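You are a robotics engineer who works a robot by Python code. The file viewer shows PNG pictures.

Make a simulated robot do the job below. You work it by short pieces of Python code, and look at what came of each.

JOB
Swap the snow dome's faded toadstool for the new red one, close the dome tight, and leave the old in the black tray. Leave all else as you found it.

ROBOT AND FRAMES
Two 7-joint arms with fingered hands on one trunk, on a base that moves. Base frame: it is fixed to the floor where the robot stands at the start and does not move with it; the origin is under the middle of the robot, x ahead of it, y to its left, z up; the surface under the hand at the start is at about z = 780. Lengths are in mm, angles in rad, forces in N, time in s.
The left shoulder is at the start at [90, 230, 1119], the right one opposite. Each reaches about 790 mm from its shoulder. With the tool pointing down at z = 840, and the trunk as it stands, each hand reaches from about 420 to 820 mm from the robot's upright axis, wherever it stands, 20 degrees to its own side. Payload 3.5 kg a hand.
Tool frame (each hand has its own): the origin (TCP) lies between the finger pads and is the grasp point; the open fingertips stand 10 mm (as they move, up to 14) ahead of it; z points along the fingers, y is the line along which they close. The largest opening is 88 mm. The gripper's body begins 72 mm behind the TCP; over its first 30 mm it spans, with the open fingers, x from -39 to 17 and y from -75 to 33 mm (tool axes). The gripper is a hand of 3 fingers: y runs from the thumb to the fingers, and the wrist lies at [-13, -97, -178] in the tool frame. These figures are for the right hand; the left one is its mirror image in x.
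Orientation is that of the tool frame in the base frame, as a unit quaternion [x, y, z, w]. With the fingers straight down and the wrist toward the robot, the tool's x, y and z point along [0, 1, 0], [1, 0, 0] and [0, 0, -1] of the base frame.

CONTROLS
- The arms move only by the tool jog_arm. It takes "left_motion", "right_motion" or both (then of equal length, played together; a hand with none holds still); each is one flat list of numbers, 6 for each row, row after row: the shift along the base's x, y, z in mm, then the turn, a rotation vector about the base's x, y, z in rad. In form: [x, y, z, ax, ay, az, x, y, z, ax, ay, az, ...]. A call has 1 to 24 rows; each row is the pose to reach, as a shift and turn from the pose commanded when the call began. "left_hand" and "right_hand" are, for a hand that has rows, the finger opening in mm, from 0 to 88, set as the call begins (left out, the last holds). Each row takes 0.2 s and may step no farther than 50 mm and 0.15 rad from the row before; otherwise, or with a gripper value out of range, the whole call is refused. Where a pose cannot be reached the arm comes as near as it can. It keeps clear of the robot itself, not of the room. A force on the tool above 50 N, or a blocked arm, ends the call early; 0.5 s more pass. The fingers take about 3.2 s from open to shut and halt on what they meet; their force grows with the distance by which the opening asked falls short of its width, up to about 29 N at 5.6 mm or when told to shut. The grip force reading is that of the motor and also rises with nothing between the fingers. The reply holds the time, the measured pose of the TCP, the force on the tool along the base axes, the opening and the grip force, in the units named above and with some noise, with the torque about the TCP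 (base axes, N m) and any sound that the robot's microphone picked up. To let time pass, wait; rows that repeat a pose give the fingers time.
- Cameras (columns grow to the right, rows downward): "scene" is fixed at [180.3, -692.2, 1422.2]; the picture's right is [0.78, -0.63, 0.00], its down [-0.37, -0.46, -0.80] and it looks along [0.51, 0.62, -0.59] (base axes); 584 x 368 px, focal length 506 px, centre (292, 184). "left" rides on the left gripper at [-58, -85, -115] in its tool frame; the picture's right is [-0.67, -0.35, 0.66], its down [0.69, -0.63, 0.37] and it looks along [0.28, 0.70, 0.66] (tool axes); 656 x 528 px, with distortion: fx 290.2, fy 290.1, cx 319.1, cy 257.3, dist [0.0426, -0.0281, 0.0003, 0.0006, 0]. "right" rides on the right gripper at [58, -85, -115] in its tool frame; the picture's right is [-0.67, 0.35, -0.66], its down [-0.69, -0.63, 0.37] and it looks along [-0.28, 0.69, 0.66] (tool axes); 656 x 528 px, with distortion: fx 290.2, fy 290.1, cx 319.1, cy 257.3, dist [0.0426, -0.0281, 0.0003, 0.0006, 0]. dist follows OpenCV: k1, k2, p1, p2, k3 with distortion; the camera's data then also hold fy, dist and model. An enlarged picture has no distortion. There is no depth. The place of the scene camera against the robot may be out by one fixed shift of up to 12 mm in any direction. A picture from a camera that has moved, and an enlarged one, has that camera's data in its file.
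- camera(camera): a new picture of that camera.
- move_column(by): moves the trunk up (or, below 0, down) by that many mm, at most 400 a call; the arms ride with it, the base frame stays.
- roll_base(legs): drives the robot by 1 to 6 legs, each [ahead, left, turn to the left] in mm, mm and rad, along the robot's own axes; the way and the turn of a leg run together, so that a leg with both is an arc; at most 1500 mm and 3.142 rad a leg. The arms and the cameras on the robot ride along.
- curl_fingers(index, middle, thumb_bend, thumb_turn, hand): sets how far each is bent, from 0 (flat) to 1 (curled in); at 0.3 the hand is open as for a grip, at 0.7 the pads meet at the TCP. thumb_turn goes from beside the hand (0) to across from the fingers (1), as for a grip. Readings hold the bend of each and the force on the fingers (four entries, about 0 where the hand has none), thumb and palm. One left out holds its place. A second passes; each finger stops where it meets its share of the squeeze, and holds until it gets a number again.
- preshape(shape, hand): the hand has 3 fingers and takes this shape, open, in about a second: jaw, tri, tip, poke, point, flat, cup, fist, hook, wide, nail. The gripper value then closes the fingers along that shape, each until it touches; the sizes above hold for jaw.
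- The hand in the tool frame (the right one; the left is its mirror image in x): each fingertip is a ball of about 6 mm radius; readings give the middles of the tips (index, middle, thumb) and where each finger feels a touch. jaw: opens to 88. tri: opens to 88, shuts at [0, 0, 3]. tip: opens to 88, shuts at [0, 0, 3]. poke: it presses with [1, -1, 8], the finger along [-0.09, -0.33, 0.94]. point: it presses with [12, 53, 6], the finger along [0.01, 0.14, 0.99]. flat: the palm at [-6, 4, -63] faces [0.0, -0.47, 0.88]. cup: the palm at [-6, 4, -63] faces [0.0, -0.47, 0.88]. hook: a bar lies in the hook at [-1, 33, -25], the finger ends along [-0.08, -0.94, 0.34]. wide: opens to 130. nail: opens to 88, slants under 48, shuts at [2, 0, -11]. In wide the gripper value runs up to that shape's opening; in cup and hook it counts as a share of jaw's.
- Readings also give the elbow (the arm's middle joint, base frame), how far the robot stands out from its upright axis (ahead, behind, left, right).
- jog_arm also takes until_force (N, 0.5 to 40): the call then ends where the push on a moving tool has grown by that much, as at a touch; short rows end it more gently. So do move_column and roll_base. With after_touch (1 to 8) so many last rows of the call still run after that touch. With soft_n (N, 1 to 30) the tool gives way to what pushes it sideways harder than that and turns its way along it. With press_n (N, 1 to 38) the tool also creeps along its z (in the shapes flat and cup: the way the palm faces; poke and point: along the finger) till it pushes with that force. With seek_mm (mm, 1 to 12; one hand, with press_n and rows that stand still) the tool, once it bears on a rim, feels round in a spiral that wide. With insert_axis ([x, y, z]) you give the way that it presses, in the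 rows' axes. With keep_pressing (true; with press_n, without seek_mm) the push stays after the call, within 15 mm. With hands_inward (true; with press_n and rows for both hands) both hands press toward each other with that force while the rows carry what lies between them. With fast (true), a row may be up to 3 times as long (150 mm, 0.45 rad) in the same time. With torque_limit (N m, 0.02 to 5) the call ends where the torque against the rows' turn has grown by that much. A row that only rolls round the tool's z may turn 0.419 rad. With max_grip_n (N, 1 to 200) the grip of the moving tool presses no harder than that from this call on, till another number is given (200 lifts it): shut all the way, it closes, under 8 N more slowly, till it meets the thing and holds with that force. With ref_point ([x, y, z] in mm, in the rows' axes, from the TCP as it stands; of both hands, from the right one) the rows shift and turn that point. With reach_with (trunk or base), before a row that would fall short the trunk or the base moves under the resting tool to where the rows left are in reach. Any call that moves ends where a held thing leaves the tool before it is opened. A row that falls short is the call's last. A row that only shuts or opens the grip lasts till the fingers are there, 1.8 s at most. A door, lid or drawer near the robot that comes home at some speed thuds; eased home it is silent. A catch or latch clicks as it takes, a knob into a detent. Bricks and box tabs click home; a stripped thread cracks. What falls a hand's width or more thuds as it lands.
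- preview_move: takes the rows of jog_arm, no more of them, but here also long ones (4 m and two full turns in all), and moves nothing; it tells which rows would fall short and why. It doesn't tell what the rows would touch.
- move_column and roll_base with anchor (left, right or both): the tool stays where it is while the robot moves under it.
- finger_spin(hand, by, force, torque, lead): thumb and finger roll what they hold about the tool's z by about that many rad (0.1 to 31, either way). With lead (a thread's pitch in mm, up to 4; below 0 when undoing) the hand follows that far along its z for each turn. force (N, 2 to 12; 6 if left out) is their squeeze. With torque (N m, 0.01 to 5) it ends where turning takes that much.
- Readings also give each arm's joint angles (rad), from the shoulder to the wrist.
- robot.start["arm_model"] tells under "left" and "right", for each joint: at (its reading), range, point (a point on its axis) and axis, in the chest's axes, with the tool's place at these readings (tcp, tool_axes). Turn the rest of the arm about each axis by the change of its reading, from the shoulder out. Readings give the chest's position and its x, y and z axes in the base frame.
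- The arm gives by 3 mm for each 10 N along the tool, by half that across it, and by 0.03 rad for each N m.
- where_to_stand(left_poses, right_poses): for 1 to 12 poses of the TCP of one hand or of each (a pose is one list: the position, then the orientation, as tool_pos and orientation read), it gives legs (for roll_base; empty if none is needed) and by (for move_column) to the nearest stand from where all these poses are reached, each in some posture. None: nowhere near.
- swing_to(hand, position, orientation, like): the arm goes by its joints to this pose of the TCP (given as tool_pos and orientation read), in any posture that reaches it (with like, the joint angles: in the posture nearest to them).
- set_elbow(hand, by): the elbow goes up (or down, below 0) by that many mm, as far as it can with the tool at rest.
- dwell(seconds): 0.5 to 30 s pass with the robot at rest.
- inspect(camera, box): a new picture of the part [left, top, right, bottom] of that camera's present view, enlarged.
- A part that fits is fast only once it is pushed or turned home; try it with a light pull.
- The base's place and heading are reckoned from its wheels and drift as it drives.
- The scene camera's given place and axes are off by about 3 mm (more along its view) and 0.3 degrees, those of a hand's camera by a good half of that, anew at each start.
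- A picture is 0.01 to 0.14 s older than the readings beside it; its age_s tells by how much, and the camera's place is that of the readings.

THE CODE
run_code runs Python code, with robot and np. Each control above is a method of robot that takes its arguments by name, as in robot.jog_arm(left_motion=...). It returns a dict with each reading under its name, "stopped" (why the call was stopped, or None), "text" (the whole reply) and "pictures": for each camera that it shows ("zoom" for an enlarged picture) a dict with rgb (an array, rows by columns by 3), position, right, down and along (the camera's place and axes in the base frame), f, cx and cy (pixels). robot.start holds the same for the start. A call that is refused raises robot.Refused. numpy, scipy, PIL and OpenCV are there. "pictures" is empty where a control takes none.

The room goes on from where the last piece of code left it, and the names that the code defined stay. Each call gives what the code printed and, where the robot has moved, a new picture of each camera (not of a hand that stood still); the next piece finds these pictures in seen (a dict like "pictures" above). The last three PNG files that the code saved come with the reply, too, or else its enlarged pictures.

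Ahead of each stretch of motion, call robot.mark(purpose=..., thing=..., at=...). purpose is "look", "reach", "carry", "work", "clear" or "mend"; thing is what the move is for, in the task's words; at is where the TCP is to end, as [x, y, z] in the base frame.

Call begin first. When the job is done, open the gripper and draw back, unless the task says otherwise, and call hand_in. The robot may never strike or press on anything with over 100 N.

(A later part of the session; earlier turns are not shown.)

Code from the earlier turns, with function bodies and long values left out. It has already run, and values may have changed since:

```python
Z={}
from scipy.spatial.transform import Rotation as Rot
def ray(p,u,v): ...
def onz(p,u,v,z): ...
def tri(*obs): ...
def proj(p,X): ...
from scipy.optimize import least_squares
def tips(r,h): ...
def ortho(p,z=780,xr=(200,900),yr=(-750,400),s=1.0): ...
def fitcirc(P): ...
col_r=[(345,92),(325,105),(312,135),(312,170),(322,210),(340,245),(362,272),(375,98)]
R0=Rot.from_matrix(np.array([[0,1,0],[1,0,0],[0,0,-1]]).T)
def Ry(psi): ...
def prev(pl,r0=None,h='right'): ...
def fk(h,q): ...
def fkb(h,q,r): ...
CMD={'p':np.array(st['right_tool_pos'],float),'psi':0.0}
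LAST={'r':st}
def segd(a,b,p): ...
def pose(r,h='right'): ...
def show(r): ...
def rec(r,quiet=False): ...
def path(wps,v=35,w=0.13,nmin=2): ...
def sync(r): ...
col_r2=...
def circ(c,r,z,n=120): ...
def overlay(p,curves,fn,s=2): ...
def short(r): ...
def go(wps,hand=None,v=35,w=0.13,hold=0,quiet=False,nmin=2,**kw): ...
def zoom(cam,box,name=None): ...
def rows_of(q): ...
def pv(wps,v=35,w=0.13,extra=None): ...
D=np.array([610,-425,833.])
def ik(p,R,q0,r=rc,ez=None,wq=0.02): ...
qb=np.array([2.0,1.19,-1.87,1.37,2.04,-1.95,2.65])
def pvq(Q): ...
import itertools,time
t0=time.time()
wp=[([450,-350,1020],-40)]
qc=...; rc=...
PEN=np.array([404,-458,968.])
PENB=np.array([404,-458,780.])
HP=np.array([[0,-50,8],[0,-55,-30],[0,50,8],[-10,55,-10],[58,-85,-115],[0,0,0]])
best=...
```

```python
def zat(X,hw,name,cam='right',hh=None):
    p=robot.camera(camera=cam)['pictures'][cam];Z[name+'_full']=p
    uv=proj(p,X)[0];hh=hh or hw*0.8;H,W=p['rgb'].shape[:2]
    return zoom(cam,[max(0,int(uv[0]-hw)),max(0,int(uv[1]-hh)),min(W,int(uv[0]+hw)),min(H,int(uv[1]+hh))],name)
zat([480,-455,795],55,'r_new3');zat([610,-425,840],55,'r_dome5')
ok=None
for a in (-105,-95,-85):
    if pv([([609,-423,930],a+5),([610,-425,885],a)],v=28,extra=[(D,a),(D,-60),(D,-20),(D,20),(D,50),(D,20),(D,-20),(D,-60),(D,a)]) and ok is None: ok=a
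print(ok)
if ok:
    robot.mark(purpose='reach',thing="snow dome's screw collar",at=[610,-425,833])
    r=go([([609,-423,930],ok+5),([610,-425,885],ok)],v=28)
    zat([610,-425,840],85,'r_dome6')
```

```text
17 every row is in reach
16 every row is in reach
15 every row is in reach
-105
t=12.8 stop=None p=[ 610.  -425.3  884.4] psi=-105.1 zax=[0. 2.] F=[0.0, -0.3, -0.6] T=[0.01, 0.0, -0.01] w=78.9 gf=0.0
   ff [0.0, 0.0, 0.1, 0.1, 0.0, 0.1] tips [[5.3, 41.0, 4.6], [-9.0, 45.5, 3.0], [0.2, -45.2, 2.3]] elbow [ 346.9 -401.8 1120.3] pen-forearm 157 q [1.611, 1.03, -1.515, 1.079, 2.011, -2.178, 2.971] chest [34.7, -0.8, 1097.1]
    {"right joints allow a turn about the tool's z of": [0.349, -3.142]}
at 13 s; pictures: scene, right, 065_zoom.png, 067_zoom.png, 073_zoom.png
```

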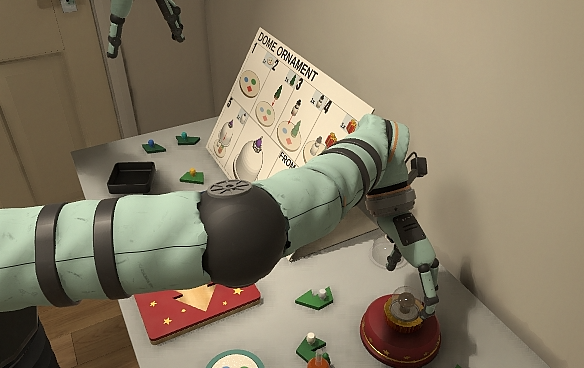

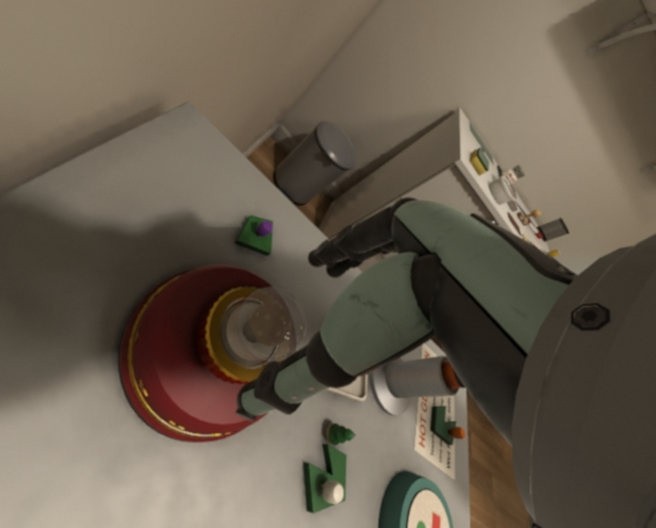

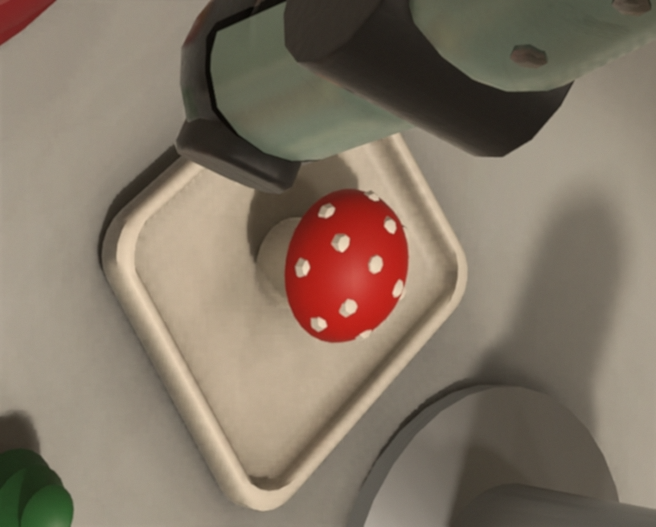

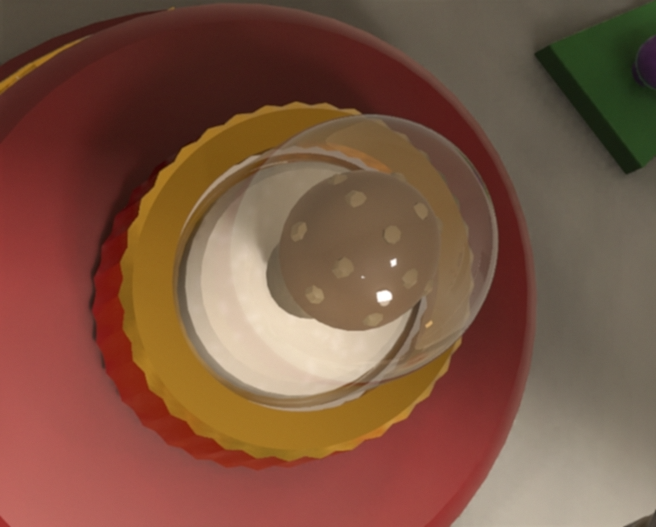

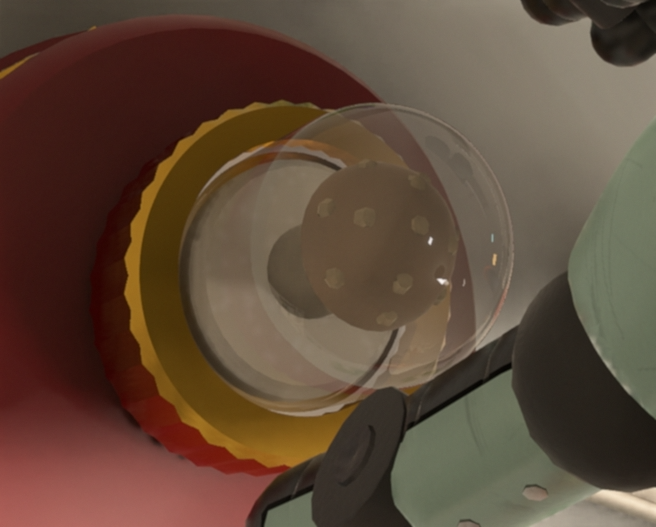

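```python
COL={'r_dome':col_r,'r_dome2':col_r2,
'r_dome6':[(124,295),(127,257),(130,221),(141,191),(158,164),(181,141),(203,123),(227,110),(253,102),(281,100),(132,334),(148,371),(172,405),(203,432),(236,453),(273,464)],
'r_dome5':[(120,294),(122,260),(128,228),(140,197),(159,171),(181,147),(207,128),(236,114),(265,105),(296,102),(328,104),(123,327),(133,358),(147,386),(166,411),(190,431),(216,445),(246,455),(278,459),(310,457),(342,449),(372,436),(401,417),(426,393),(446,366)],
'r_dome4':[(303,165),(305,147),(309,132),(317,118),(330,108),(347,100),(365,96),(307,202),(325,240),(352,270),(385,291),(420,299),(452,297),(480,285),(500,263),(509,235)]}
PTS={'new':[('r_new',373,257),('r_new2',356,260),('r_new3',347,265)],
'old':[('r_dome',463,151),('r_dome2',378,231),('r_dome4',454,155),('r_dome5',359,250),('r_dome6',379,246)],
'pc':[('r_dome2',502,3),('r_dome4',577,270),('r_dome5',535,56)],
'pc2':[('r_dome2',632,97),('r_dome4',606,367),('r_dome5',627,173)]}
def adj(p,c):
    M=np.array([p['right'],p['down'],p['along']]).T;q=dict(p);M2=M@Rot.from_rotvec(c[3:6]).as_matrix()
    q['position']=p['position']+M@c[:3];q['right'],q['down'],q['along']=M2.T;return q
def res(x):
    c=x[:6];e=list(c[:3]/1.8)+list(c[3:]/0.003)
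    for k,L in COL.items():
        p=adj(Z[k],c)
        e+=[(np.linalg.norm(onz(p,u,v,x[8])[:2]-x[6:8])-x[9])/1.2 for u,v in L]
    for k,L in PTS.items():
        X,_=tri(*[(adj(Z[n],c),u,v) for n,u,v in L])
        for n,u,v in L:
            o,d=ray(adj(Z[n],c),u,v);e+=list(np.cross(d,X-o)/0.8)
    return np.array(e)
s=least_squares(res,np.r_[np.zeros(6),610,-425,831,30],x_scale=[1,1,1,.002,.002,.002,1,1,1,1]);CAL=s.x[:6]
print(s.x[:3],s.x[3:6]*1000,s.x[6:],np.sqrt(np.diag(np.linalg.inv(s.jac.T@s.jac))))
for k,L in COL.items(): print(k,fitcirc([onz(adj(Z[k],CAL),u,v,s.x[8]) for u,v in L]))
for k,L in PTS.items(): print(k,tri(*[(adj(Z[n],CAL),u,v) for n,u,v in L]))
zat([610,-425,860],50,'s_hov',cam='scene',hh=45)
print(tips(LAST['r'],'right'))
```

```text
[ 0.02  1.06 -0.62] [ 2.65  0.93 -3.06] [ 609.63 -425.22  830.85   29.62] [1.39 1.02 1.41 0.   0.   0.   0.65 0.58 2.   0.18]
r_dome (array([ 610.43, -427.33]), np.float64(30.88493215067765), np.float64(0.5880171886178509))
r_dome2 (array([ 609.33, -424.87]), np.float64(29.810541481557753), np.float64(0.4004532491489421))
r_dome6 (array([ 609.42, -425.83]), np.float64(29.51081728209451), np.float64(0.3210861640494791))
r_dome5 (array([ 610.23, -424.73]), np.float64(29.47058711013937), np.float64(0.36187227670981414))
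r_dome4 (array([ 609.03, -424.95]), np.float64(29.5104323634464), np.float64(0.6427185022465167))
new (array([ 479.82, -455.72,  800.95]), [0.6640989130239642, 0.5484316149552456, 0.18622497444330743])
old (array([ 609.58, -424.35,  854.25]), [0.30137992902160643, 0.6427479020516603, 0.7616982568477492, 0.468685583359232, 0.6375459372694655])
pc (array([ 628.69, -515.04,  776.2 ]), [0.15965826615056886, 0.6784288536851838, 0.5246011472062952])
pc2 (array([ 594.93, -522.69,  775.69]), [0.22504618807471893, 0.25544734812713543, 0.2088288046350045])
[[ 604.47 -466.26  879.72]
 [ 589.49 -466.89  881.31]
 [ 621.94 -381.7   882.19]]
at 13 s; pictures: 076_zoom.png
```

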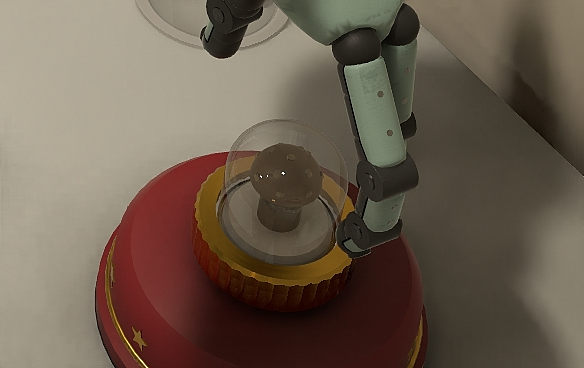

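```python
DC=np.array([609.6,-425.2])
robot.mark(purpose='reach',thing="snow dome's screw collar",at=[609.6,-425.2,831])
r=go([([*DC,831],-105)],v=12,until_force=6)
zat([610,-425,825],50,'s_g0',cam='scene',hh=42)
zat([610,-425,835],110,'r_g0')
```

```text
t=15.5 stop=None p=[ 609.8 -426.5  830.7] psi=-104.9 zax=[0. 2.] F=[0.2, -0.3, 0.1] T=[0.0, 0.02, 0.04] w=78.9 gf=0.0
   ff [0.0, 0.0, 0.1, 0.0, 0.0, 0.1] tips [[5.3, 41.0, 4.6], [-9.0, 45.5, 3.0], [0.2, -45.2, 2.3]] elbow [ 348.6 -392.4 1086.4] pen-forearm 129 q [1.518, 0.967, -1.51, 1.014, 1.904, -2.053, 2.922] chest [34.8, -0.7, 1097.1]
    {"right joints allow a turn about the tool's z of": [0.349, -3.142]}
at 16 s; pictures: scene, right, 079_zoom.png, 081_zoom.png
```

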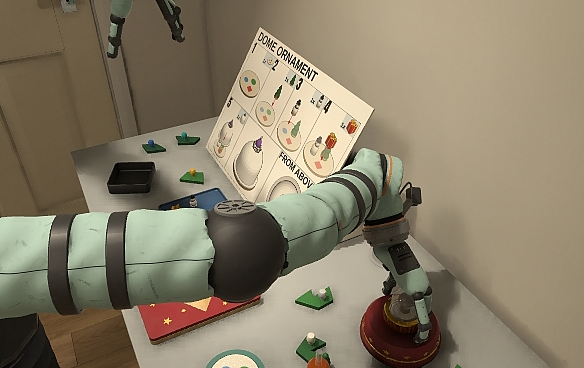

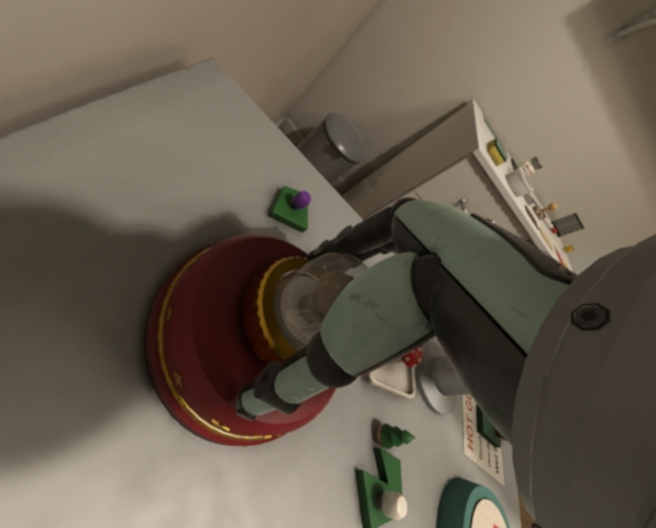

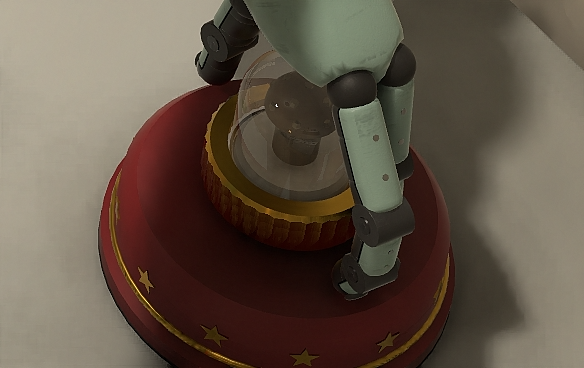

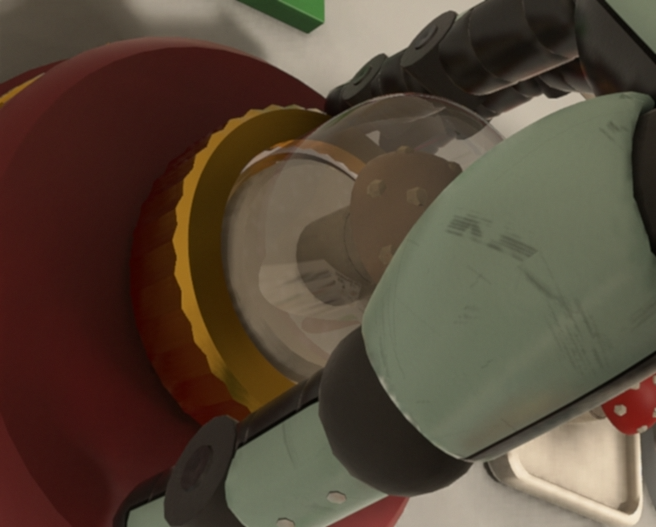

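```python
def grip(wd,n=1,**kw):
    return rec(robot.jog_arm(right_motion=[0.0]*6*n,right_hand=float(wd),**kw))
robot.mark(purpose='work',thing="snow dome's screw collar",at=[609.6,-425.2,831])
r=grip(45)
zat([610,-425,825],50,'s_g1',cam='scene',hh=42)
zat([610,-425,835],110,'r_g1')
```

```text
t=17.8 stop=None p=[ 609.7 -426.4  830.7] psi=-104.9 zax=[2. 2.] F=[2.6, -1.4, -0.1] T=[0.01, -0.03, 0.03] w=50.5 gf=29.4
   ff [7.9, 5.2, 0.0, 0.0, 12.3, 0.0] tips [[5.7, 32.4, 3.0], [-9.4, 32.0, 2.8], [0.6, -32.3, 3.1]] elbow [ 346.3 -395.8 1089.4] pen-forearm 129 q [1.52, 0.969, -1.51, 1.021, 1.906, -2.054, 2.927] chest [35.6, -2.0, 1096.9]
    {'left_mean force': [-0.17, -0.05, 0.01], 'right_mean force': [0.62, -0.13, 0.08], 'right_touch': [[3.2, 28.8, 3.1], [-8.3, 29.2, 2.8], [-0.1, -28.6, 1.6]], "right joints allow a turn about the tool's z of": [0.349, -3.142]}
at 18 s; pictures: scene, right, 085_zoom.png, 087_zoom.png
```

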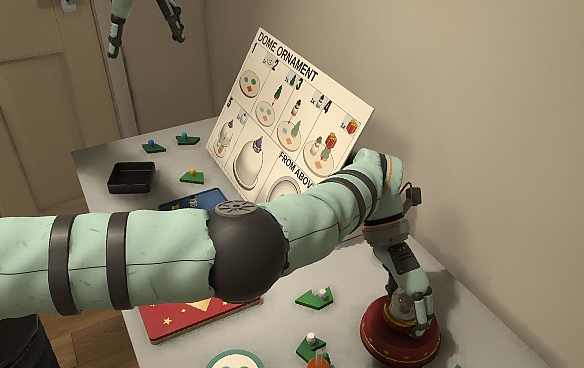

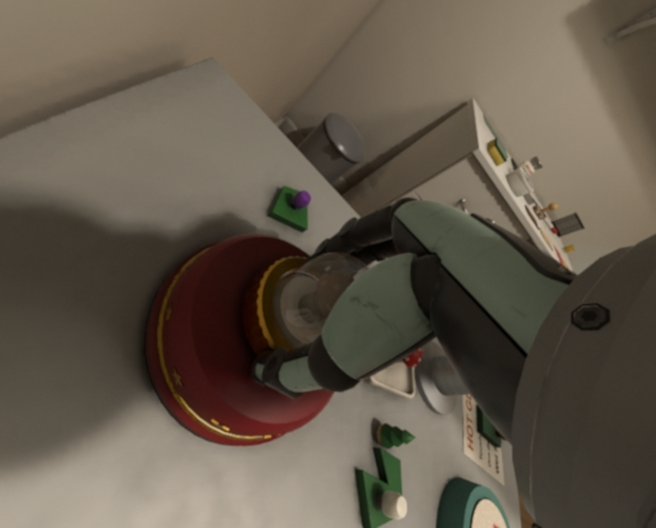

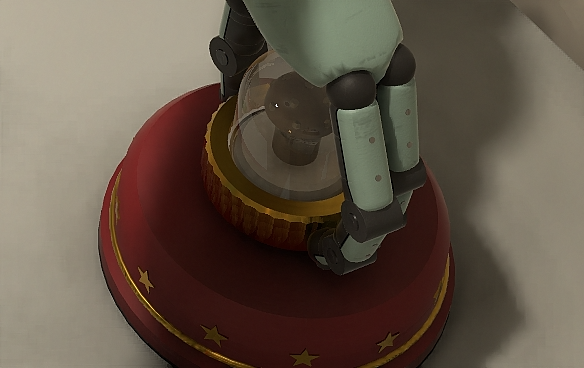

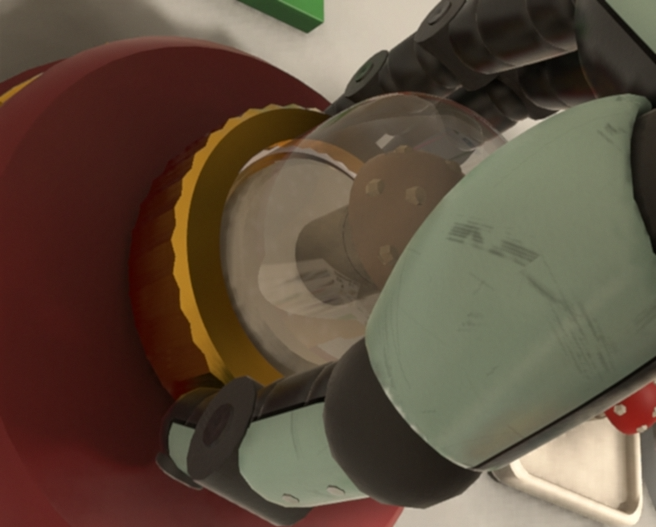

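```python
robot.mark(purpose='work',thing="unscrew the snow dome",at=[609.6,-425.2,831])
r=go([([*DC,831],-85)],w=0.06,torque_limit=1.0)
zat([610,-425,825],50,'s_g2',cam='scene',hh=42)
zat([610,-425,835],110,'r_g2')
```

```text
t=19.6 stop=None p=[ 609.6 -426.3  831.2] psi=-85.0 zax=[-2.  2.] F=[2.7, 0.3, 0.5] T=[-0.01, -0.01, -0.01] w=47.7 gf=8.7
   ff [7.3, 5.2, 0.0, 0.0, 11.9, 0.1] tips [[5.7, 32.4, 3.0], [-9.3, 32.2, 3.3], [-0.4, -32.2, 3.2]] elbow [ 325.7 -431.  1095.3] pen-forearm 116 q [1.473, 1.094, -1.463, 1.26, 1.676, -1.876, 2.648] chest [35.6, -1.7, 1096.9]
    {'right_touch': [[4.4, 28.7, 3.2], [-8.4, 28.1, 3.4], [0.1, -28.1, 2.5]], "right joints allow a turn about the tool's z of": [0.698, -2.793]}
at 20 s; pictures: scene, right, 091_zoom.png, 093_zoom.png
```

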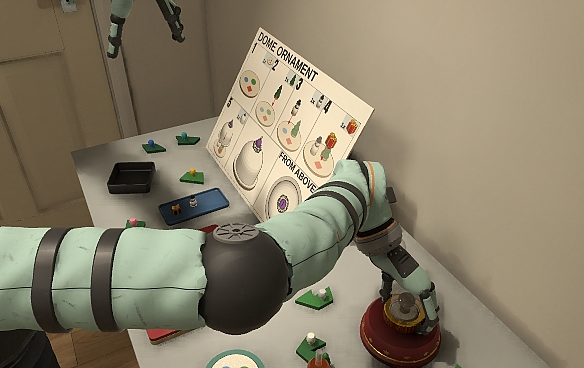

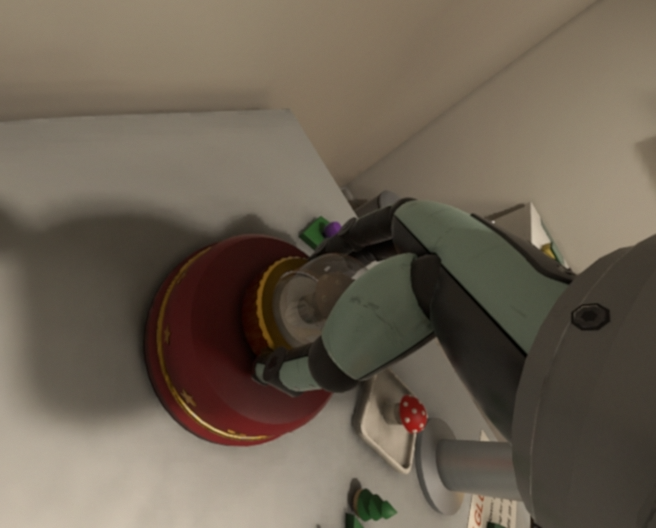

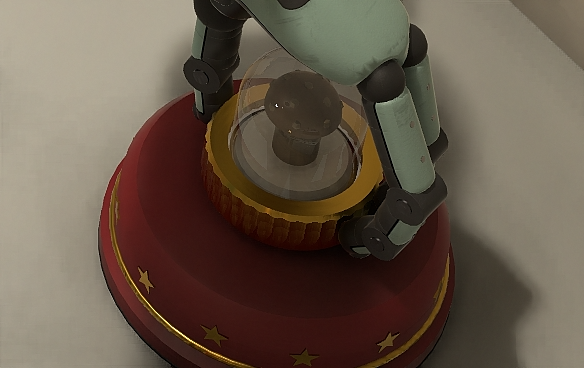

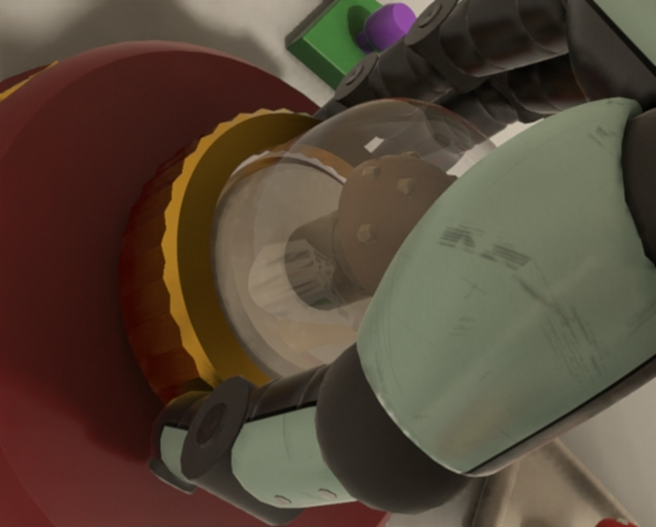

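```python
r=go([([*DC,831.8],-10)],w=0.13,torque_limit=0.6,hand=35)
zat([610,-425,825],50,'s_g3',cam='scene',hh=42)
```

```text
t=22.2 stop=None p=[ 607.5 -424.5  831.6] psi=-10.3 zax=[-3.  0.] F=[-1.2, 1.0, -2.9] T=[0.01, 0.0, -0.02] w=42.5 gf=29.3
   ff [17.8, 11.2, 0.1, 0.1, 30.2, 0.0] tips [[6.2, 30.8, 2.4], [-9.8, 31.4, 2.9], [0.2, -31.6, 2.5]] elbow [ 243.6 -495.7 1101.6] pen-forearm 76 q [1.25, 1.417, -1.302, 1.536, 1.351, -0.866, 1.094] chest [34.6, -2.8, 1097.6]
    {'right_touch': [[5.7, 28.4, 3.1], [-7.8, 27.8, 2.5], [0.1, -28.1, 1.8]], "right joints allow a turn about the tool's z of": [2.094, -1.396]}
at 22 s; pictures: scene, right, 097_zoom.png
```

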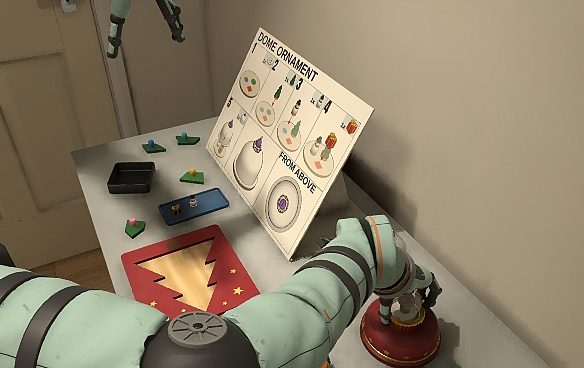

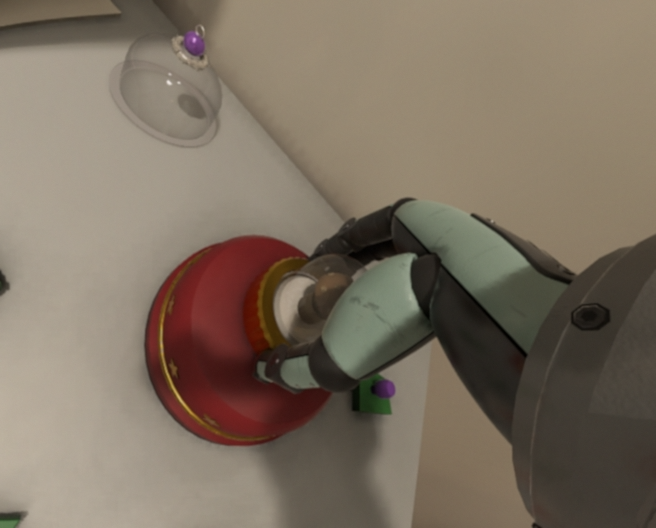

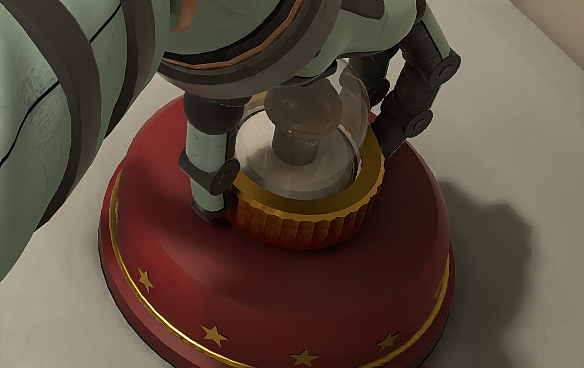

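```python
for a in (65,55,45):
    if pv([([*DC,832.8],a)]): break
r=go([([*DC,832.8],a)],w=0.13,torque_limit=0.6)
zat([610,-425,825],50,'s_g4',cam='scene',hh=42)
zat([610,-425,835],110,'r_g4')
```

```text
11 every row is in reach
t=24.7 stop=None p=[ 608.3 -425.3  833.1] psi=64.8 zax=[-2.  2.] F=[-4.1, -0.7, -1.3] T=[-0.07, 0.05, -0.04] w=42.4 gf=28.7
   ff [18.1, 10.7, 0.0, 0.0, 30.6, 0.0] tips [[6.2, 30.8, 2.4], [-9.8, 31.4, 2.9], [1.1, -31.4, 3.0]] elbow [ 298.1 -451.4 1050.9] pen-forearm 70 q [1.185, 1.126, -0.941, 0.773, 2.559, -1.529, -0.944] chest [34.7, -1.8, 1096.9]
    {'right_touch': [[5.1, 27.9, 3.1], [-7.9, 28.1, 2.5], [0.0, -28.2, 2.5]], "right joints allow a turn about the tool's z of": [3.316, -0.175]}
at 25 s; pictures: scene, right, 102_zoom.png, 104_zoom.png
```

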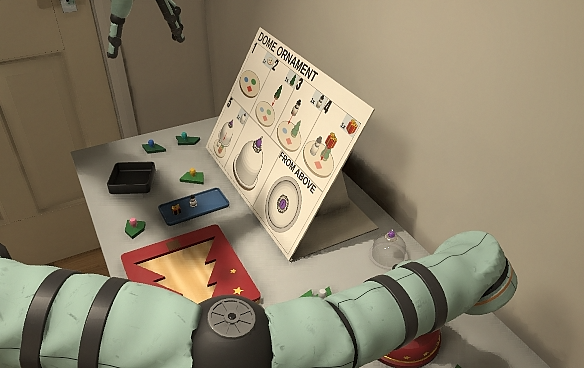

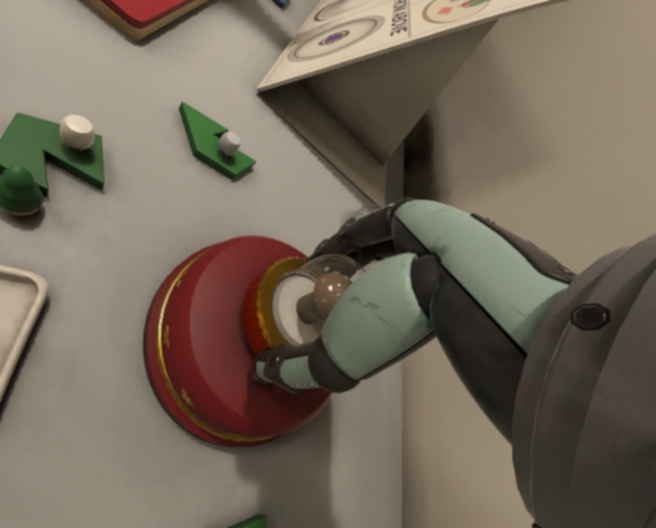

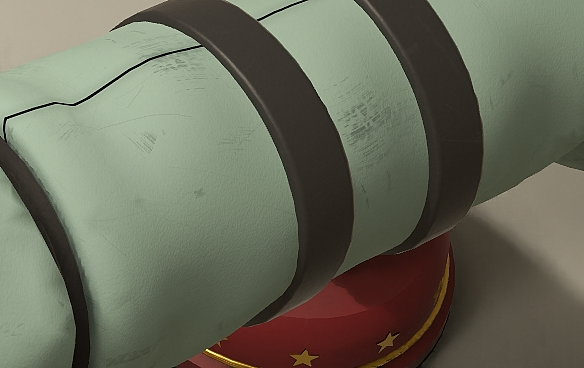

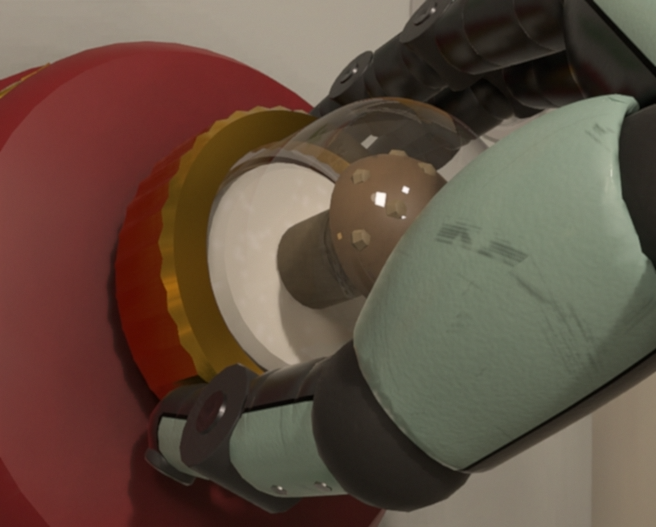

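```python
r=go([([*DC,835.0],65)],v=1.2,hold=2,until_force=5)
fz=r.get('right_mean force',r['right_ft_force'])[2];print(fz)
if fz<-3:
    robot.mark(purpose='work',thing="new grip on the dome's collar",at=[609.6,-425.2,832.5])
    r=go([([*DC,833],65)],hand=72,hold=3)
    r=go([([*DC,833],20)],w=0.2)
    zat([610,-425,835],110,'r_g5')
```

```text
t=25.8 stop=stopped in row 3 (right hand): the force on the tool changed by as much as was asked; the commanded pose now lies on the row's line, as far along as the tool got p=[ 608.4 -425.4  833. ] psi=64.9 zax=[-2.  0.] F=[-3.1, 1.5, -0.7] T=[-0.08, 0.05, -0.02] w=42.4 gf=29.2
   ff [18.8, 11.1, 0.1, 0.0, 29.9, 0.1] tips [[6.2, 30.8, 2.4], [-8.0, 31.0, 2.1], [1.1, -31.4, 3.0]] elbow [ 298.5 -449.2 1052.4] pen-forearm 71 q [1.185, 1.122, -0.939, 0.766, 2.557, -1.532, -0.946] chest [34.3, -1.3, 1096.9]
    {'right_touch': [[4.5, 28.0, 2.8], [-7.8, 27.9, 3.2], [0.8, -28.1, 2.1]], "right joints allow a turn about the tool's z of": [3.316, -0.175], 'stopped in row 3 (right hand)': "the force on the tool changed by as much as was asked; the commanded pose now lies on the row's line, as far along as the tool got"}
-0.7
at 26 s; pictures: scene
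```

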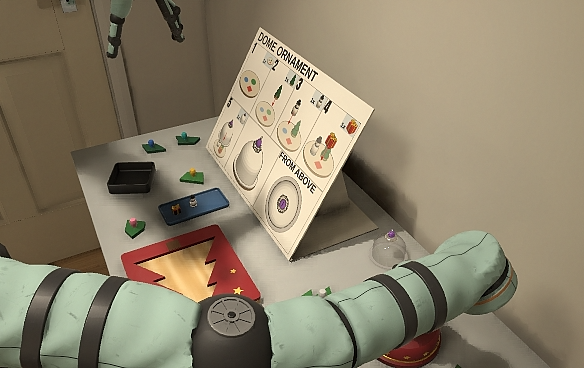

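```python
CMD['p']=np.array([*DC,833.0]);CMD['psi']=65.0
def psi_of(r):
    M=(pose(r)[1]*R0.inv()).as_matrix();return float(np.degrees(np.arctan2(M[1,0],M[0,0])))
def run(q,hand=None,quiet=False,**kw):
    q=np.array(q,float)
    if hand is not None: kw['right_hand']=float(hand)
    r=rec(robot.jog_arm(right_motion=rows_of(q),**kw),quiet)
    if r['stopped'] and "row's line" in r['stopped']:
        W=np.vstack([np.r_[CMD['p'],CMD['psi']],q]);m=np.r_[pose(r)[0],psi_of(r)]
        F=np.vstack([np.linspace(a,b,50) for a,b in zip(W[:-1],W[1:])]);b=F[np.argmin(np.linalg.norm(F-m,axis=1))]
        CMD['p']=b[:3].copy();CMD['psi']=float(b[3])
    elif r['stopped'] or short(r): sync(r)
    else: CMD['p']=q[-1,:3].copy();CMD['psi']=float(q[-1,3])
    return r
def go(wps,hand=None,v=35,w=0.13,hold=0,pre=0,quiet=False,nmin=2,**kw):
    Q=path(wps,v,w,nmin)
    if hold: Q=np.vstack([Q]+[Q[-1]]*hold)
    if pre: Q=np.vstack([np.r_[CMD['p'],CMD['psi']]]*pre+[Q])
    for q in np.array_split(Q,int(np.ceil(len(Q)/24))):
        r=run(q,hand,quiet,**kw)
        if r['stopped'] or short(r): break
    return r
robot.mark(purpose='work',thing="new grip on the dome's collar",at=[609.6,-425.2,831.5])
r=go([([*DC,833],20)],hand=74,w=0.2,pre=5)
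if not r['stopped'] and pv([([*DC,831.5],-105)],w=0.13):
    r=go([([*DC,833],-98)],w=0.2)
    r=go([([*DC,831.5],-105)])
```

```text
t=29.1 stop=None p=[ 608.3 -425.8  833.2] psi=19.7 zax=[-3.  2.] F=[0.5, 0.5, -0.7] T=[0.0, 0.0, 0.01] w=73.5 gf=0.0
   ff [0.0, 0.0, 0.1, 0.1, 0.0, 0.1] tips [[5.8, 42.6, 2.5], [-10.2, 42.1, 3.3], [0.0, -44.0, 1.7]] elbow [ 243.  -495.  1091.6] pen-forearm 77 q [1.162, 1.407, -1.18, 1.356, 1.976, -0.759, -0.019] chest [35.1, -1.6, 1095.3]
    {"right joints allow a turn about the tool's z of": [2.618, -0.873]}
17 every row is in reach
t=31.8 stop=None p=[ 608.1 -425.4  831.6] psi=-97.9 zax=[0. 0.] F=[-0.7, -0.4, 0.6] T=[-0.01, -0.01, 0.02] w=73.5 gf=0.0
   ff [0.0, 0.1, 0.1, 0.0, 0.0, 0.0] tips [[5.8, 42.6, 2.5], [-10.2, 42.1, 3.3], [0.0, -44.0, 1.7]] elbow [ 339.8 -409.1 1087.4] pen-forearm 122 q [1.494, 1.023, -1.464, 1.129, 1.82, -2.023, 2.852] chest [35.4, -1.2, 1095.8]
    {"right joints allow a turn about the tool's z of": [0.524, -2.967]}
t=32.6 stop=None p=[ 609.4 -425.   831.2] psi=-105.2 zax=[-1.  6.] F=[-0.3, -0.6, -0.1] T=[0.01, 0.01, -0.01] w=73.5 gf=0.1
   ff [0.0, 0.0, 0.0, 0.0, 0.0, 0.0] tips [[5.8, 42.6, 2.5], [-10.2, 42.1, 3.3], [0.0, -44.0, 1.7]] elbow [ 348.  -397.1 1087.1] pen-forearm 127 q [1.506, 0.972, -1.477, 1.025, 1.904, -2.08, 2.936] chest [35.4, -1.1, 1095.8]
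    {"right joints allow a turn about the tool's z of": [0.349, -1.92]}
at 33 s; pictures: scene, right
```

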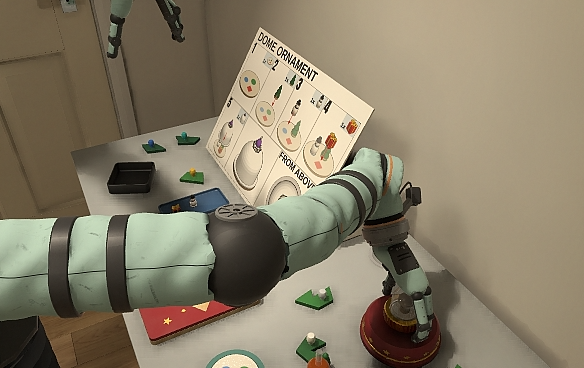

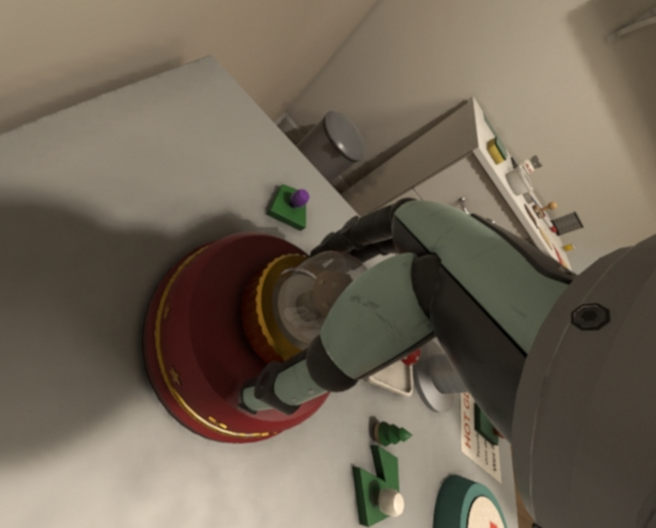

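```python
robot.mark(purpose='work',thing="unscrew the snow dome",at=[609.6,-425.2,834.6])
r=grip(42)
zat([610,-425,835],110,'r_g6')
r=go([([*DC,834.8],65)],w=0.145,hold=2,torque_limit=0.6) if False else None
Q=path([([*DC,834.8],65)],w=0.132);print(len(Q))
r=go([([*DC,834.8],65)],w=0.132,hold=2,torque_limit=0.6)
zat([610,-425,835],110,'r_g7')
```

```text
t=33.9 stop=None p=[ 609.4 -424.5  831. ] psi=-105.1 zax=[-1.  6.] F=[-0.7, 2.3, -0.9] T=[0.01, -0.03, 0.01] w=44.8 gf=25.2
   ff [18.2, 8.7, 0.0, 0.0, 28.4, 0.0] tips [[4.9, 31.9, 3.5], [-9.9, 31.6, 2.8], [0.1, -30.5, 2.7]] elbow [ 348.  -397.1 1087.1] pen-forearm 127 q [1.506, 0.972, -1.475, 1.026, 1.902, -2.079, 2.934] chest [35.7, -0.4, 1095.4]
    {'left_mean force': [0.1, 0.03, -0.22], 'right_mean force': [-0.04, 0.36, -0.12], 'right_touch': [[5.7, 28.7, 3.9], [-8.5, 28.0, 3.0], [-0.6, -27.4, 3.2]], "right joints allow a turn about the tool's z of": [0.349, -1.92]}
23
t=37.0 stop=None p=[ 608.3 -425.6  831.2] psi=-8.0 zax=[-3.  3.] F=[-0.5, -4.2, 0.2] T=[-0.01, 0.03, 0.01] w=45.8 gf=19.9
   ff [14.0, 6.1, 0.1, 0.1, 19.9, 0.0] tips [[4.0, 31.7, 3.2], [-10.2, 31.1, 3.4], [-1.2, -31.4, 1.9]] elbow [ 244.9 -496.9 1108.2] pen-forearm 77 q [1.271, 1.428, -1.335, 1.531, 1.382, -0.82, 1.021] chest [35.0, -2.5, 1097.0]
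    {'right_touch': [[4.8, 29.1, 3.2], [-8.3, 27.8, 3.0], [-1.4, -28.0, 1.6]], "right joints allow a turn about the tool's z of": [2.094, -1.396]}
t=39.6 stop=None p=[ 609.6 -426.9  831.1] psi=64.9 zax=[-1.  4.] F=[3.8, -4.5, -2.5] T=[-0.06, 0.06, -0.04] w=45.6 gf=19.5
   ff [12.3, 4.9, 0.0, 0.1, 19.6, 0.1] tips [[5.1, 31.7, 3.1], [-10.2, 31.1, 3.4], [-0.2, -32.6, 2.2]] elbow [ 297.2 -453.1 1049.5] pen-forearm 69 q [1.182, 1.126, -0.93, 0.777, 2.555, -1.534, -0.939] chest [36.4, -2.0, 1096.1]
    {'left_mean force': [0.11, -0.18, -0.21], 'right_mean force': [2.85, -3.6, -2.54], 'right_touch': [[5.2, 28.1, 3.4], [-9.0, 27.6, 3.0], [-0.4, -27.5, 2.3]], "right joints allow a turn about the tool's z of": [3.316, -0.175]}
at 40 s; pictures: scene, right, 115_zoom.png, 119_zoom.png
```

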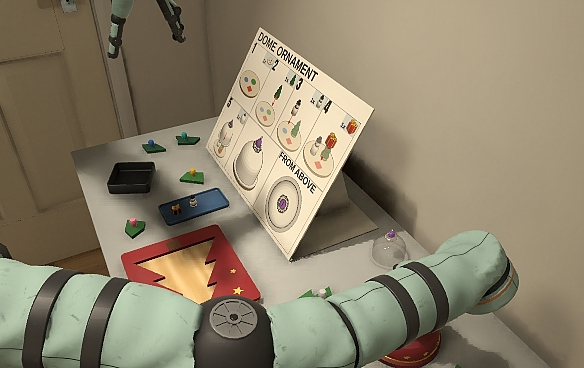

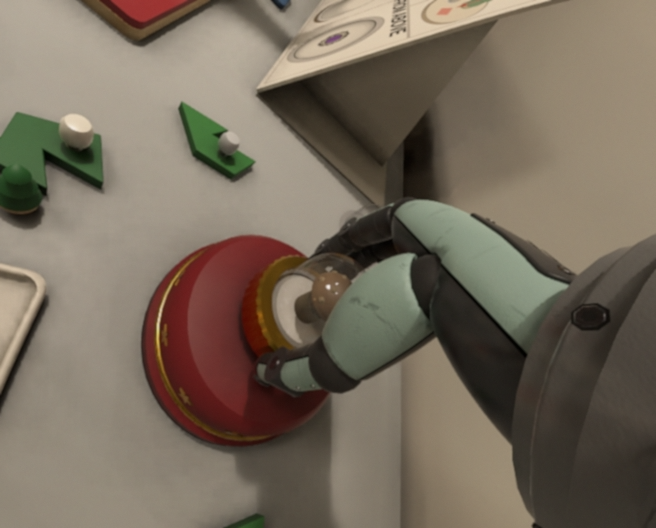

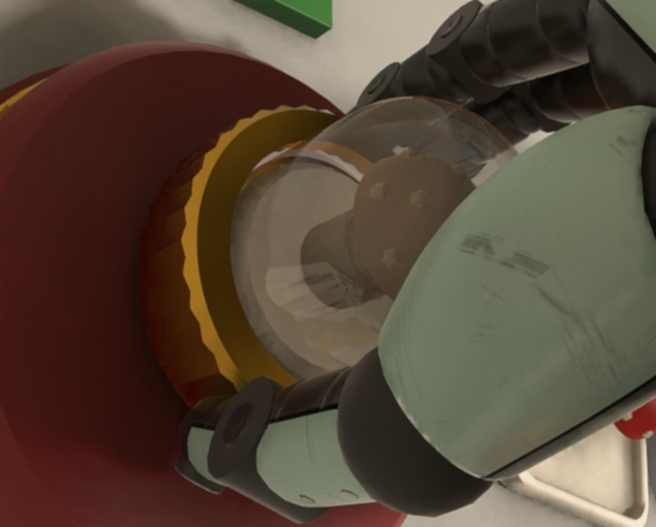

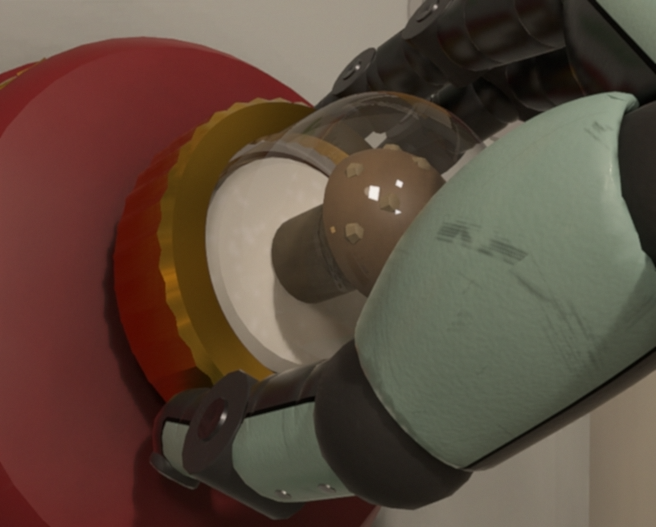

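```python
z0=CMD['p'][2]
r=go([([*DC,z0+4],65)],v=1.5,until_force=5)
print(CMD)
if r['stopped']:
    robot.mark(purpose='work',thing="new grip on the dome's collar",at=[609.6,-425.2,833])
    z=CMD['p'][2]
    Q=np.vstack([[[*DC,z,65]]*5,path([([*DC,z],-105)],w=0.2)])
    print(len(Q),pvq(Q))
    r=run(Q,hand=74)
    zat([610,-425,825],50,'s_g8',cam='scene',hh=42)
zat([610,-425,835],110,'r_g8')
```

```text
t=40.7 stop=stopped in row 3 (right hand): the force on the tool changed by as much as was asked; the commanded pose now lies on the row's line, as far along as the tool got p=[ 609.9 -427.   830.9] psi=65.0 zax=[-2.  2.] F=[1.0, -3.4, -2.0] T=[-0.06, 0.02, -0.01] w=46.0 gf=20.3
   ff [13.4, 5.8, 0.0, 0.1, 21.6, 0.1] tips [[5.1, 31.7, 3.1], [-9.3, 31.1, 3.5], [0.3, -31.4, 2.4]] elbow [ 296.4 -451.6 1051.5] pen-forearm 70 q [1.185, 1.119, -0.927, 0.763, 2.553, -1.543, -0.942] chest [36.0, -1.7, 1096.2]
    {'right_touch': [[5.1, 28.3, 2.6], [-8.0, 26.5, 2.9], [-0.1, -28.3, 2.3]], "right joints allow a turn about the tool's z of": [3.316, -0.175], 'stopped in row 3 (right hand)': "the force on the tool changed by as much as was asked; the commanded pose now lies on the row's line, as far along as the tool got"}
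{'p': array([ 609.6, -425.2,  834.8]), 'psi': 65.0}
20 every row is in reach
t=46.9 stop=None p=[ 609.3 -425.3  834.3] psi=-105.1 zax=[0. 2.] F=[-0.4, -0.1, -0.8] T=[-0.01, -0.07, 0.0] w=74.7 gf=0.0
   ff [0.0, 0.0, 0.1, 0.0, 0.1, 0.0] tips [[5.4, 43.2, 4.3], [-8.9, 42.1, 3.8], [-0.2, -44.0, 2.5]] elbow [ 350.  -394.2 1088.1] pen-forearm 130 q [1.499, 0.972, -1.457, 1.028, 1.895, -2.096, 2.944] chest [35.3, -1.4, 1097.7]
    {"right joints allow a turn about the tool's z of": [0.524, -3.142]}
at 47 s; pictures: scene, right, 125_zoom.png, 127_zoom.png
```

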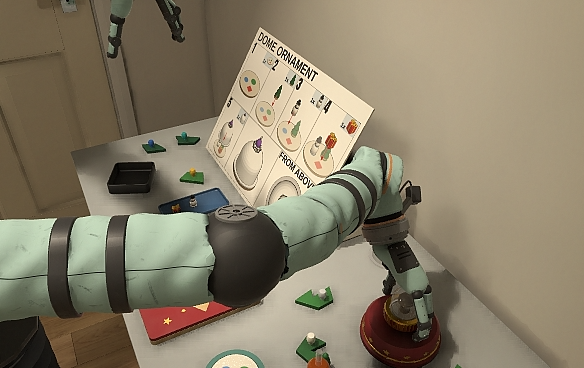

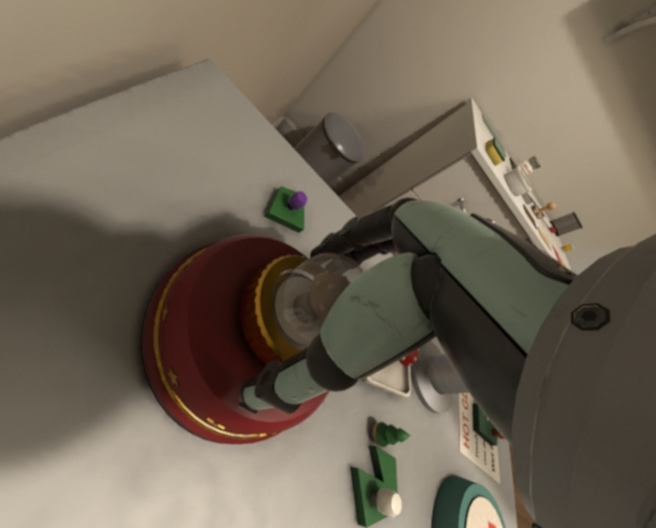

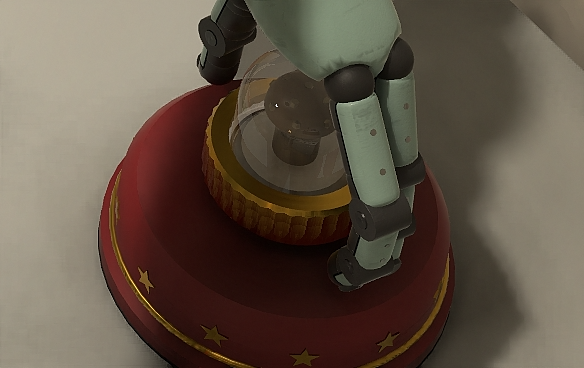

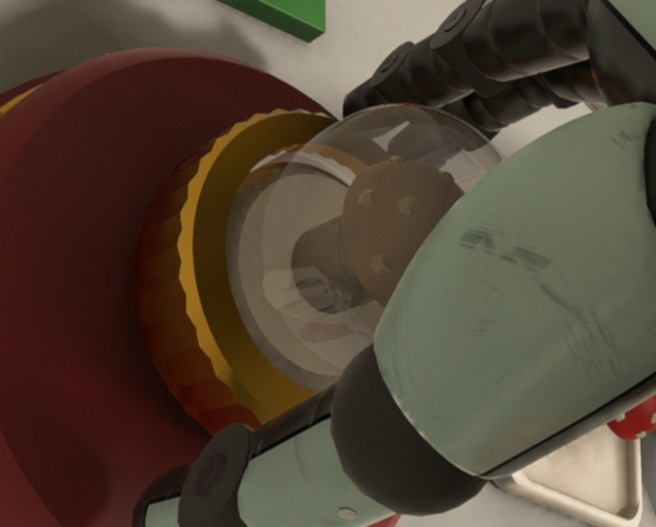

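```python
robot.mark(purpose='work',thing="unscrew the snow dome",at=[609.6,-425.2,837])
r=grip(42,quiet=False) if False else grip(42)
z0=CMD['p'][2]
r=go([([*DC,z0+1.8],65)],w=0.132,torque_limit=0.6)
if not r['stopped']:
    r=go([([*DC,z0+6.5],65)],v=1.5,until_force=5)
print(CMD)
zat([610,-425,835],110,'r_g9')
```

```text
t=48.1 stop=None p=[ 609.4 -424.   834. ] psi=-104.9 zax=[0. 2.] F=[1.9, 2.4, 0.7] T=[0.01, 0.02, 0.02] w=45.6 gf=27.9
   ff [17.2, 9.3, 0.1, 0.0, 28.3, 0.1] tips [[6.9, 32.4, 4.6], [-9.5, 31.7, 2.9], [0.7, -31.2, 2.2]] elbow [ 346.3 -397.9 1088.3] pen-forearm 128 q [1.501, 0.976, -1.457, 1.033, 1.897, -2.098, 2.946] chest [35.5, -1.1, 1097.7]
    {'left_mean force': [-0.13, 0.07, 0.06], 'right_mean force': [0.34, 0.04, -0.02], 'right_touch': [[5.4, 29.6, 4.3], [-8.0, 29.3, 3.9], [-0.2, -26.7, 3.4]], "right joints allow a turn about the tool's z of": [0.524, -3.142]}
t=53.2 stop=None p=[ 609.9 -425.7  835.7] psi=65.0 zax=[-3.  3.] F=[1.4, -2.5, -0.4] T=[-0.04, 0.0, 0.0] w=43.5 gf=19.2
   ff [15.6, 9.6, 0.0, 0.1, 27.3, 0.0] tips [[5.2, 31.2, 3.2], [-9.1, 30.7, 2.5], [-0.2, -32.3, 2.8]] elbow [ 298.2 -452.7 1050.6] pen-forearm 71 q [1.183, 1.121, -0.916, 0.768, 2.546, -1.552, -0.929] chest [36.1, -1.9, 1096.7]
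    {'right_touch': [[4.3, 28.3, 3.1], [-9.6, 28.2, 2.5], [-1.7, -28.0, 2.0]], "right joints allow a turn about the tool's z of": [3.316, -0.175]}
t=54.5 stop=stopped in row 4 (right hand): the force on the tool changed by as much as was asked; the commanded pose now lies on the row's line, as far along as the tool got p=[ 610.  -425.9  836. ] psi=64.9 zax=[-6.  1.] F=[-0.8, 0.6, -3.0] T=[0.04, 0.0, 0.05] w=42.6 gf=28.3
   ff [18.6, 10.7, 0.1, 0.0, 29.2, 0.0] tips [[5.2, 31.2, 3.2], [-9.1, 30.7, 2.5], [-0.2, -30.5, 3.6]] elbow [ 299.1 -452.3 1048.4] pen-forearm 70 q [1.168, 1.108, -0.859, 0.764, 2.506, -1.574, -0.911] chest [36.0, -1.5, 1096.9]
    {'right_touch': [[3.9, 29.5, 2.9], [-8.6, 27.9, 3.0], [-0.7, -27.7, 2.0]], "right joints allow a turn about the tool's z of": [3.316, -0.175], 'stopped in row 4 (right hand)': "the force on the tool changed by as much as was asked; the commanded pose now lies on the row's line, as far along as the tool got"}
{'p': array([ 609.6, -425.2,  836.6]), 'psi': 65.0}
at 54 s; pictures: scene, right, 133_zoom.png
```

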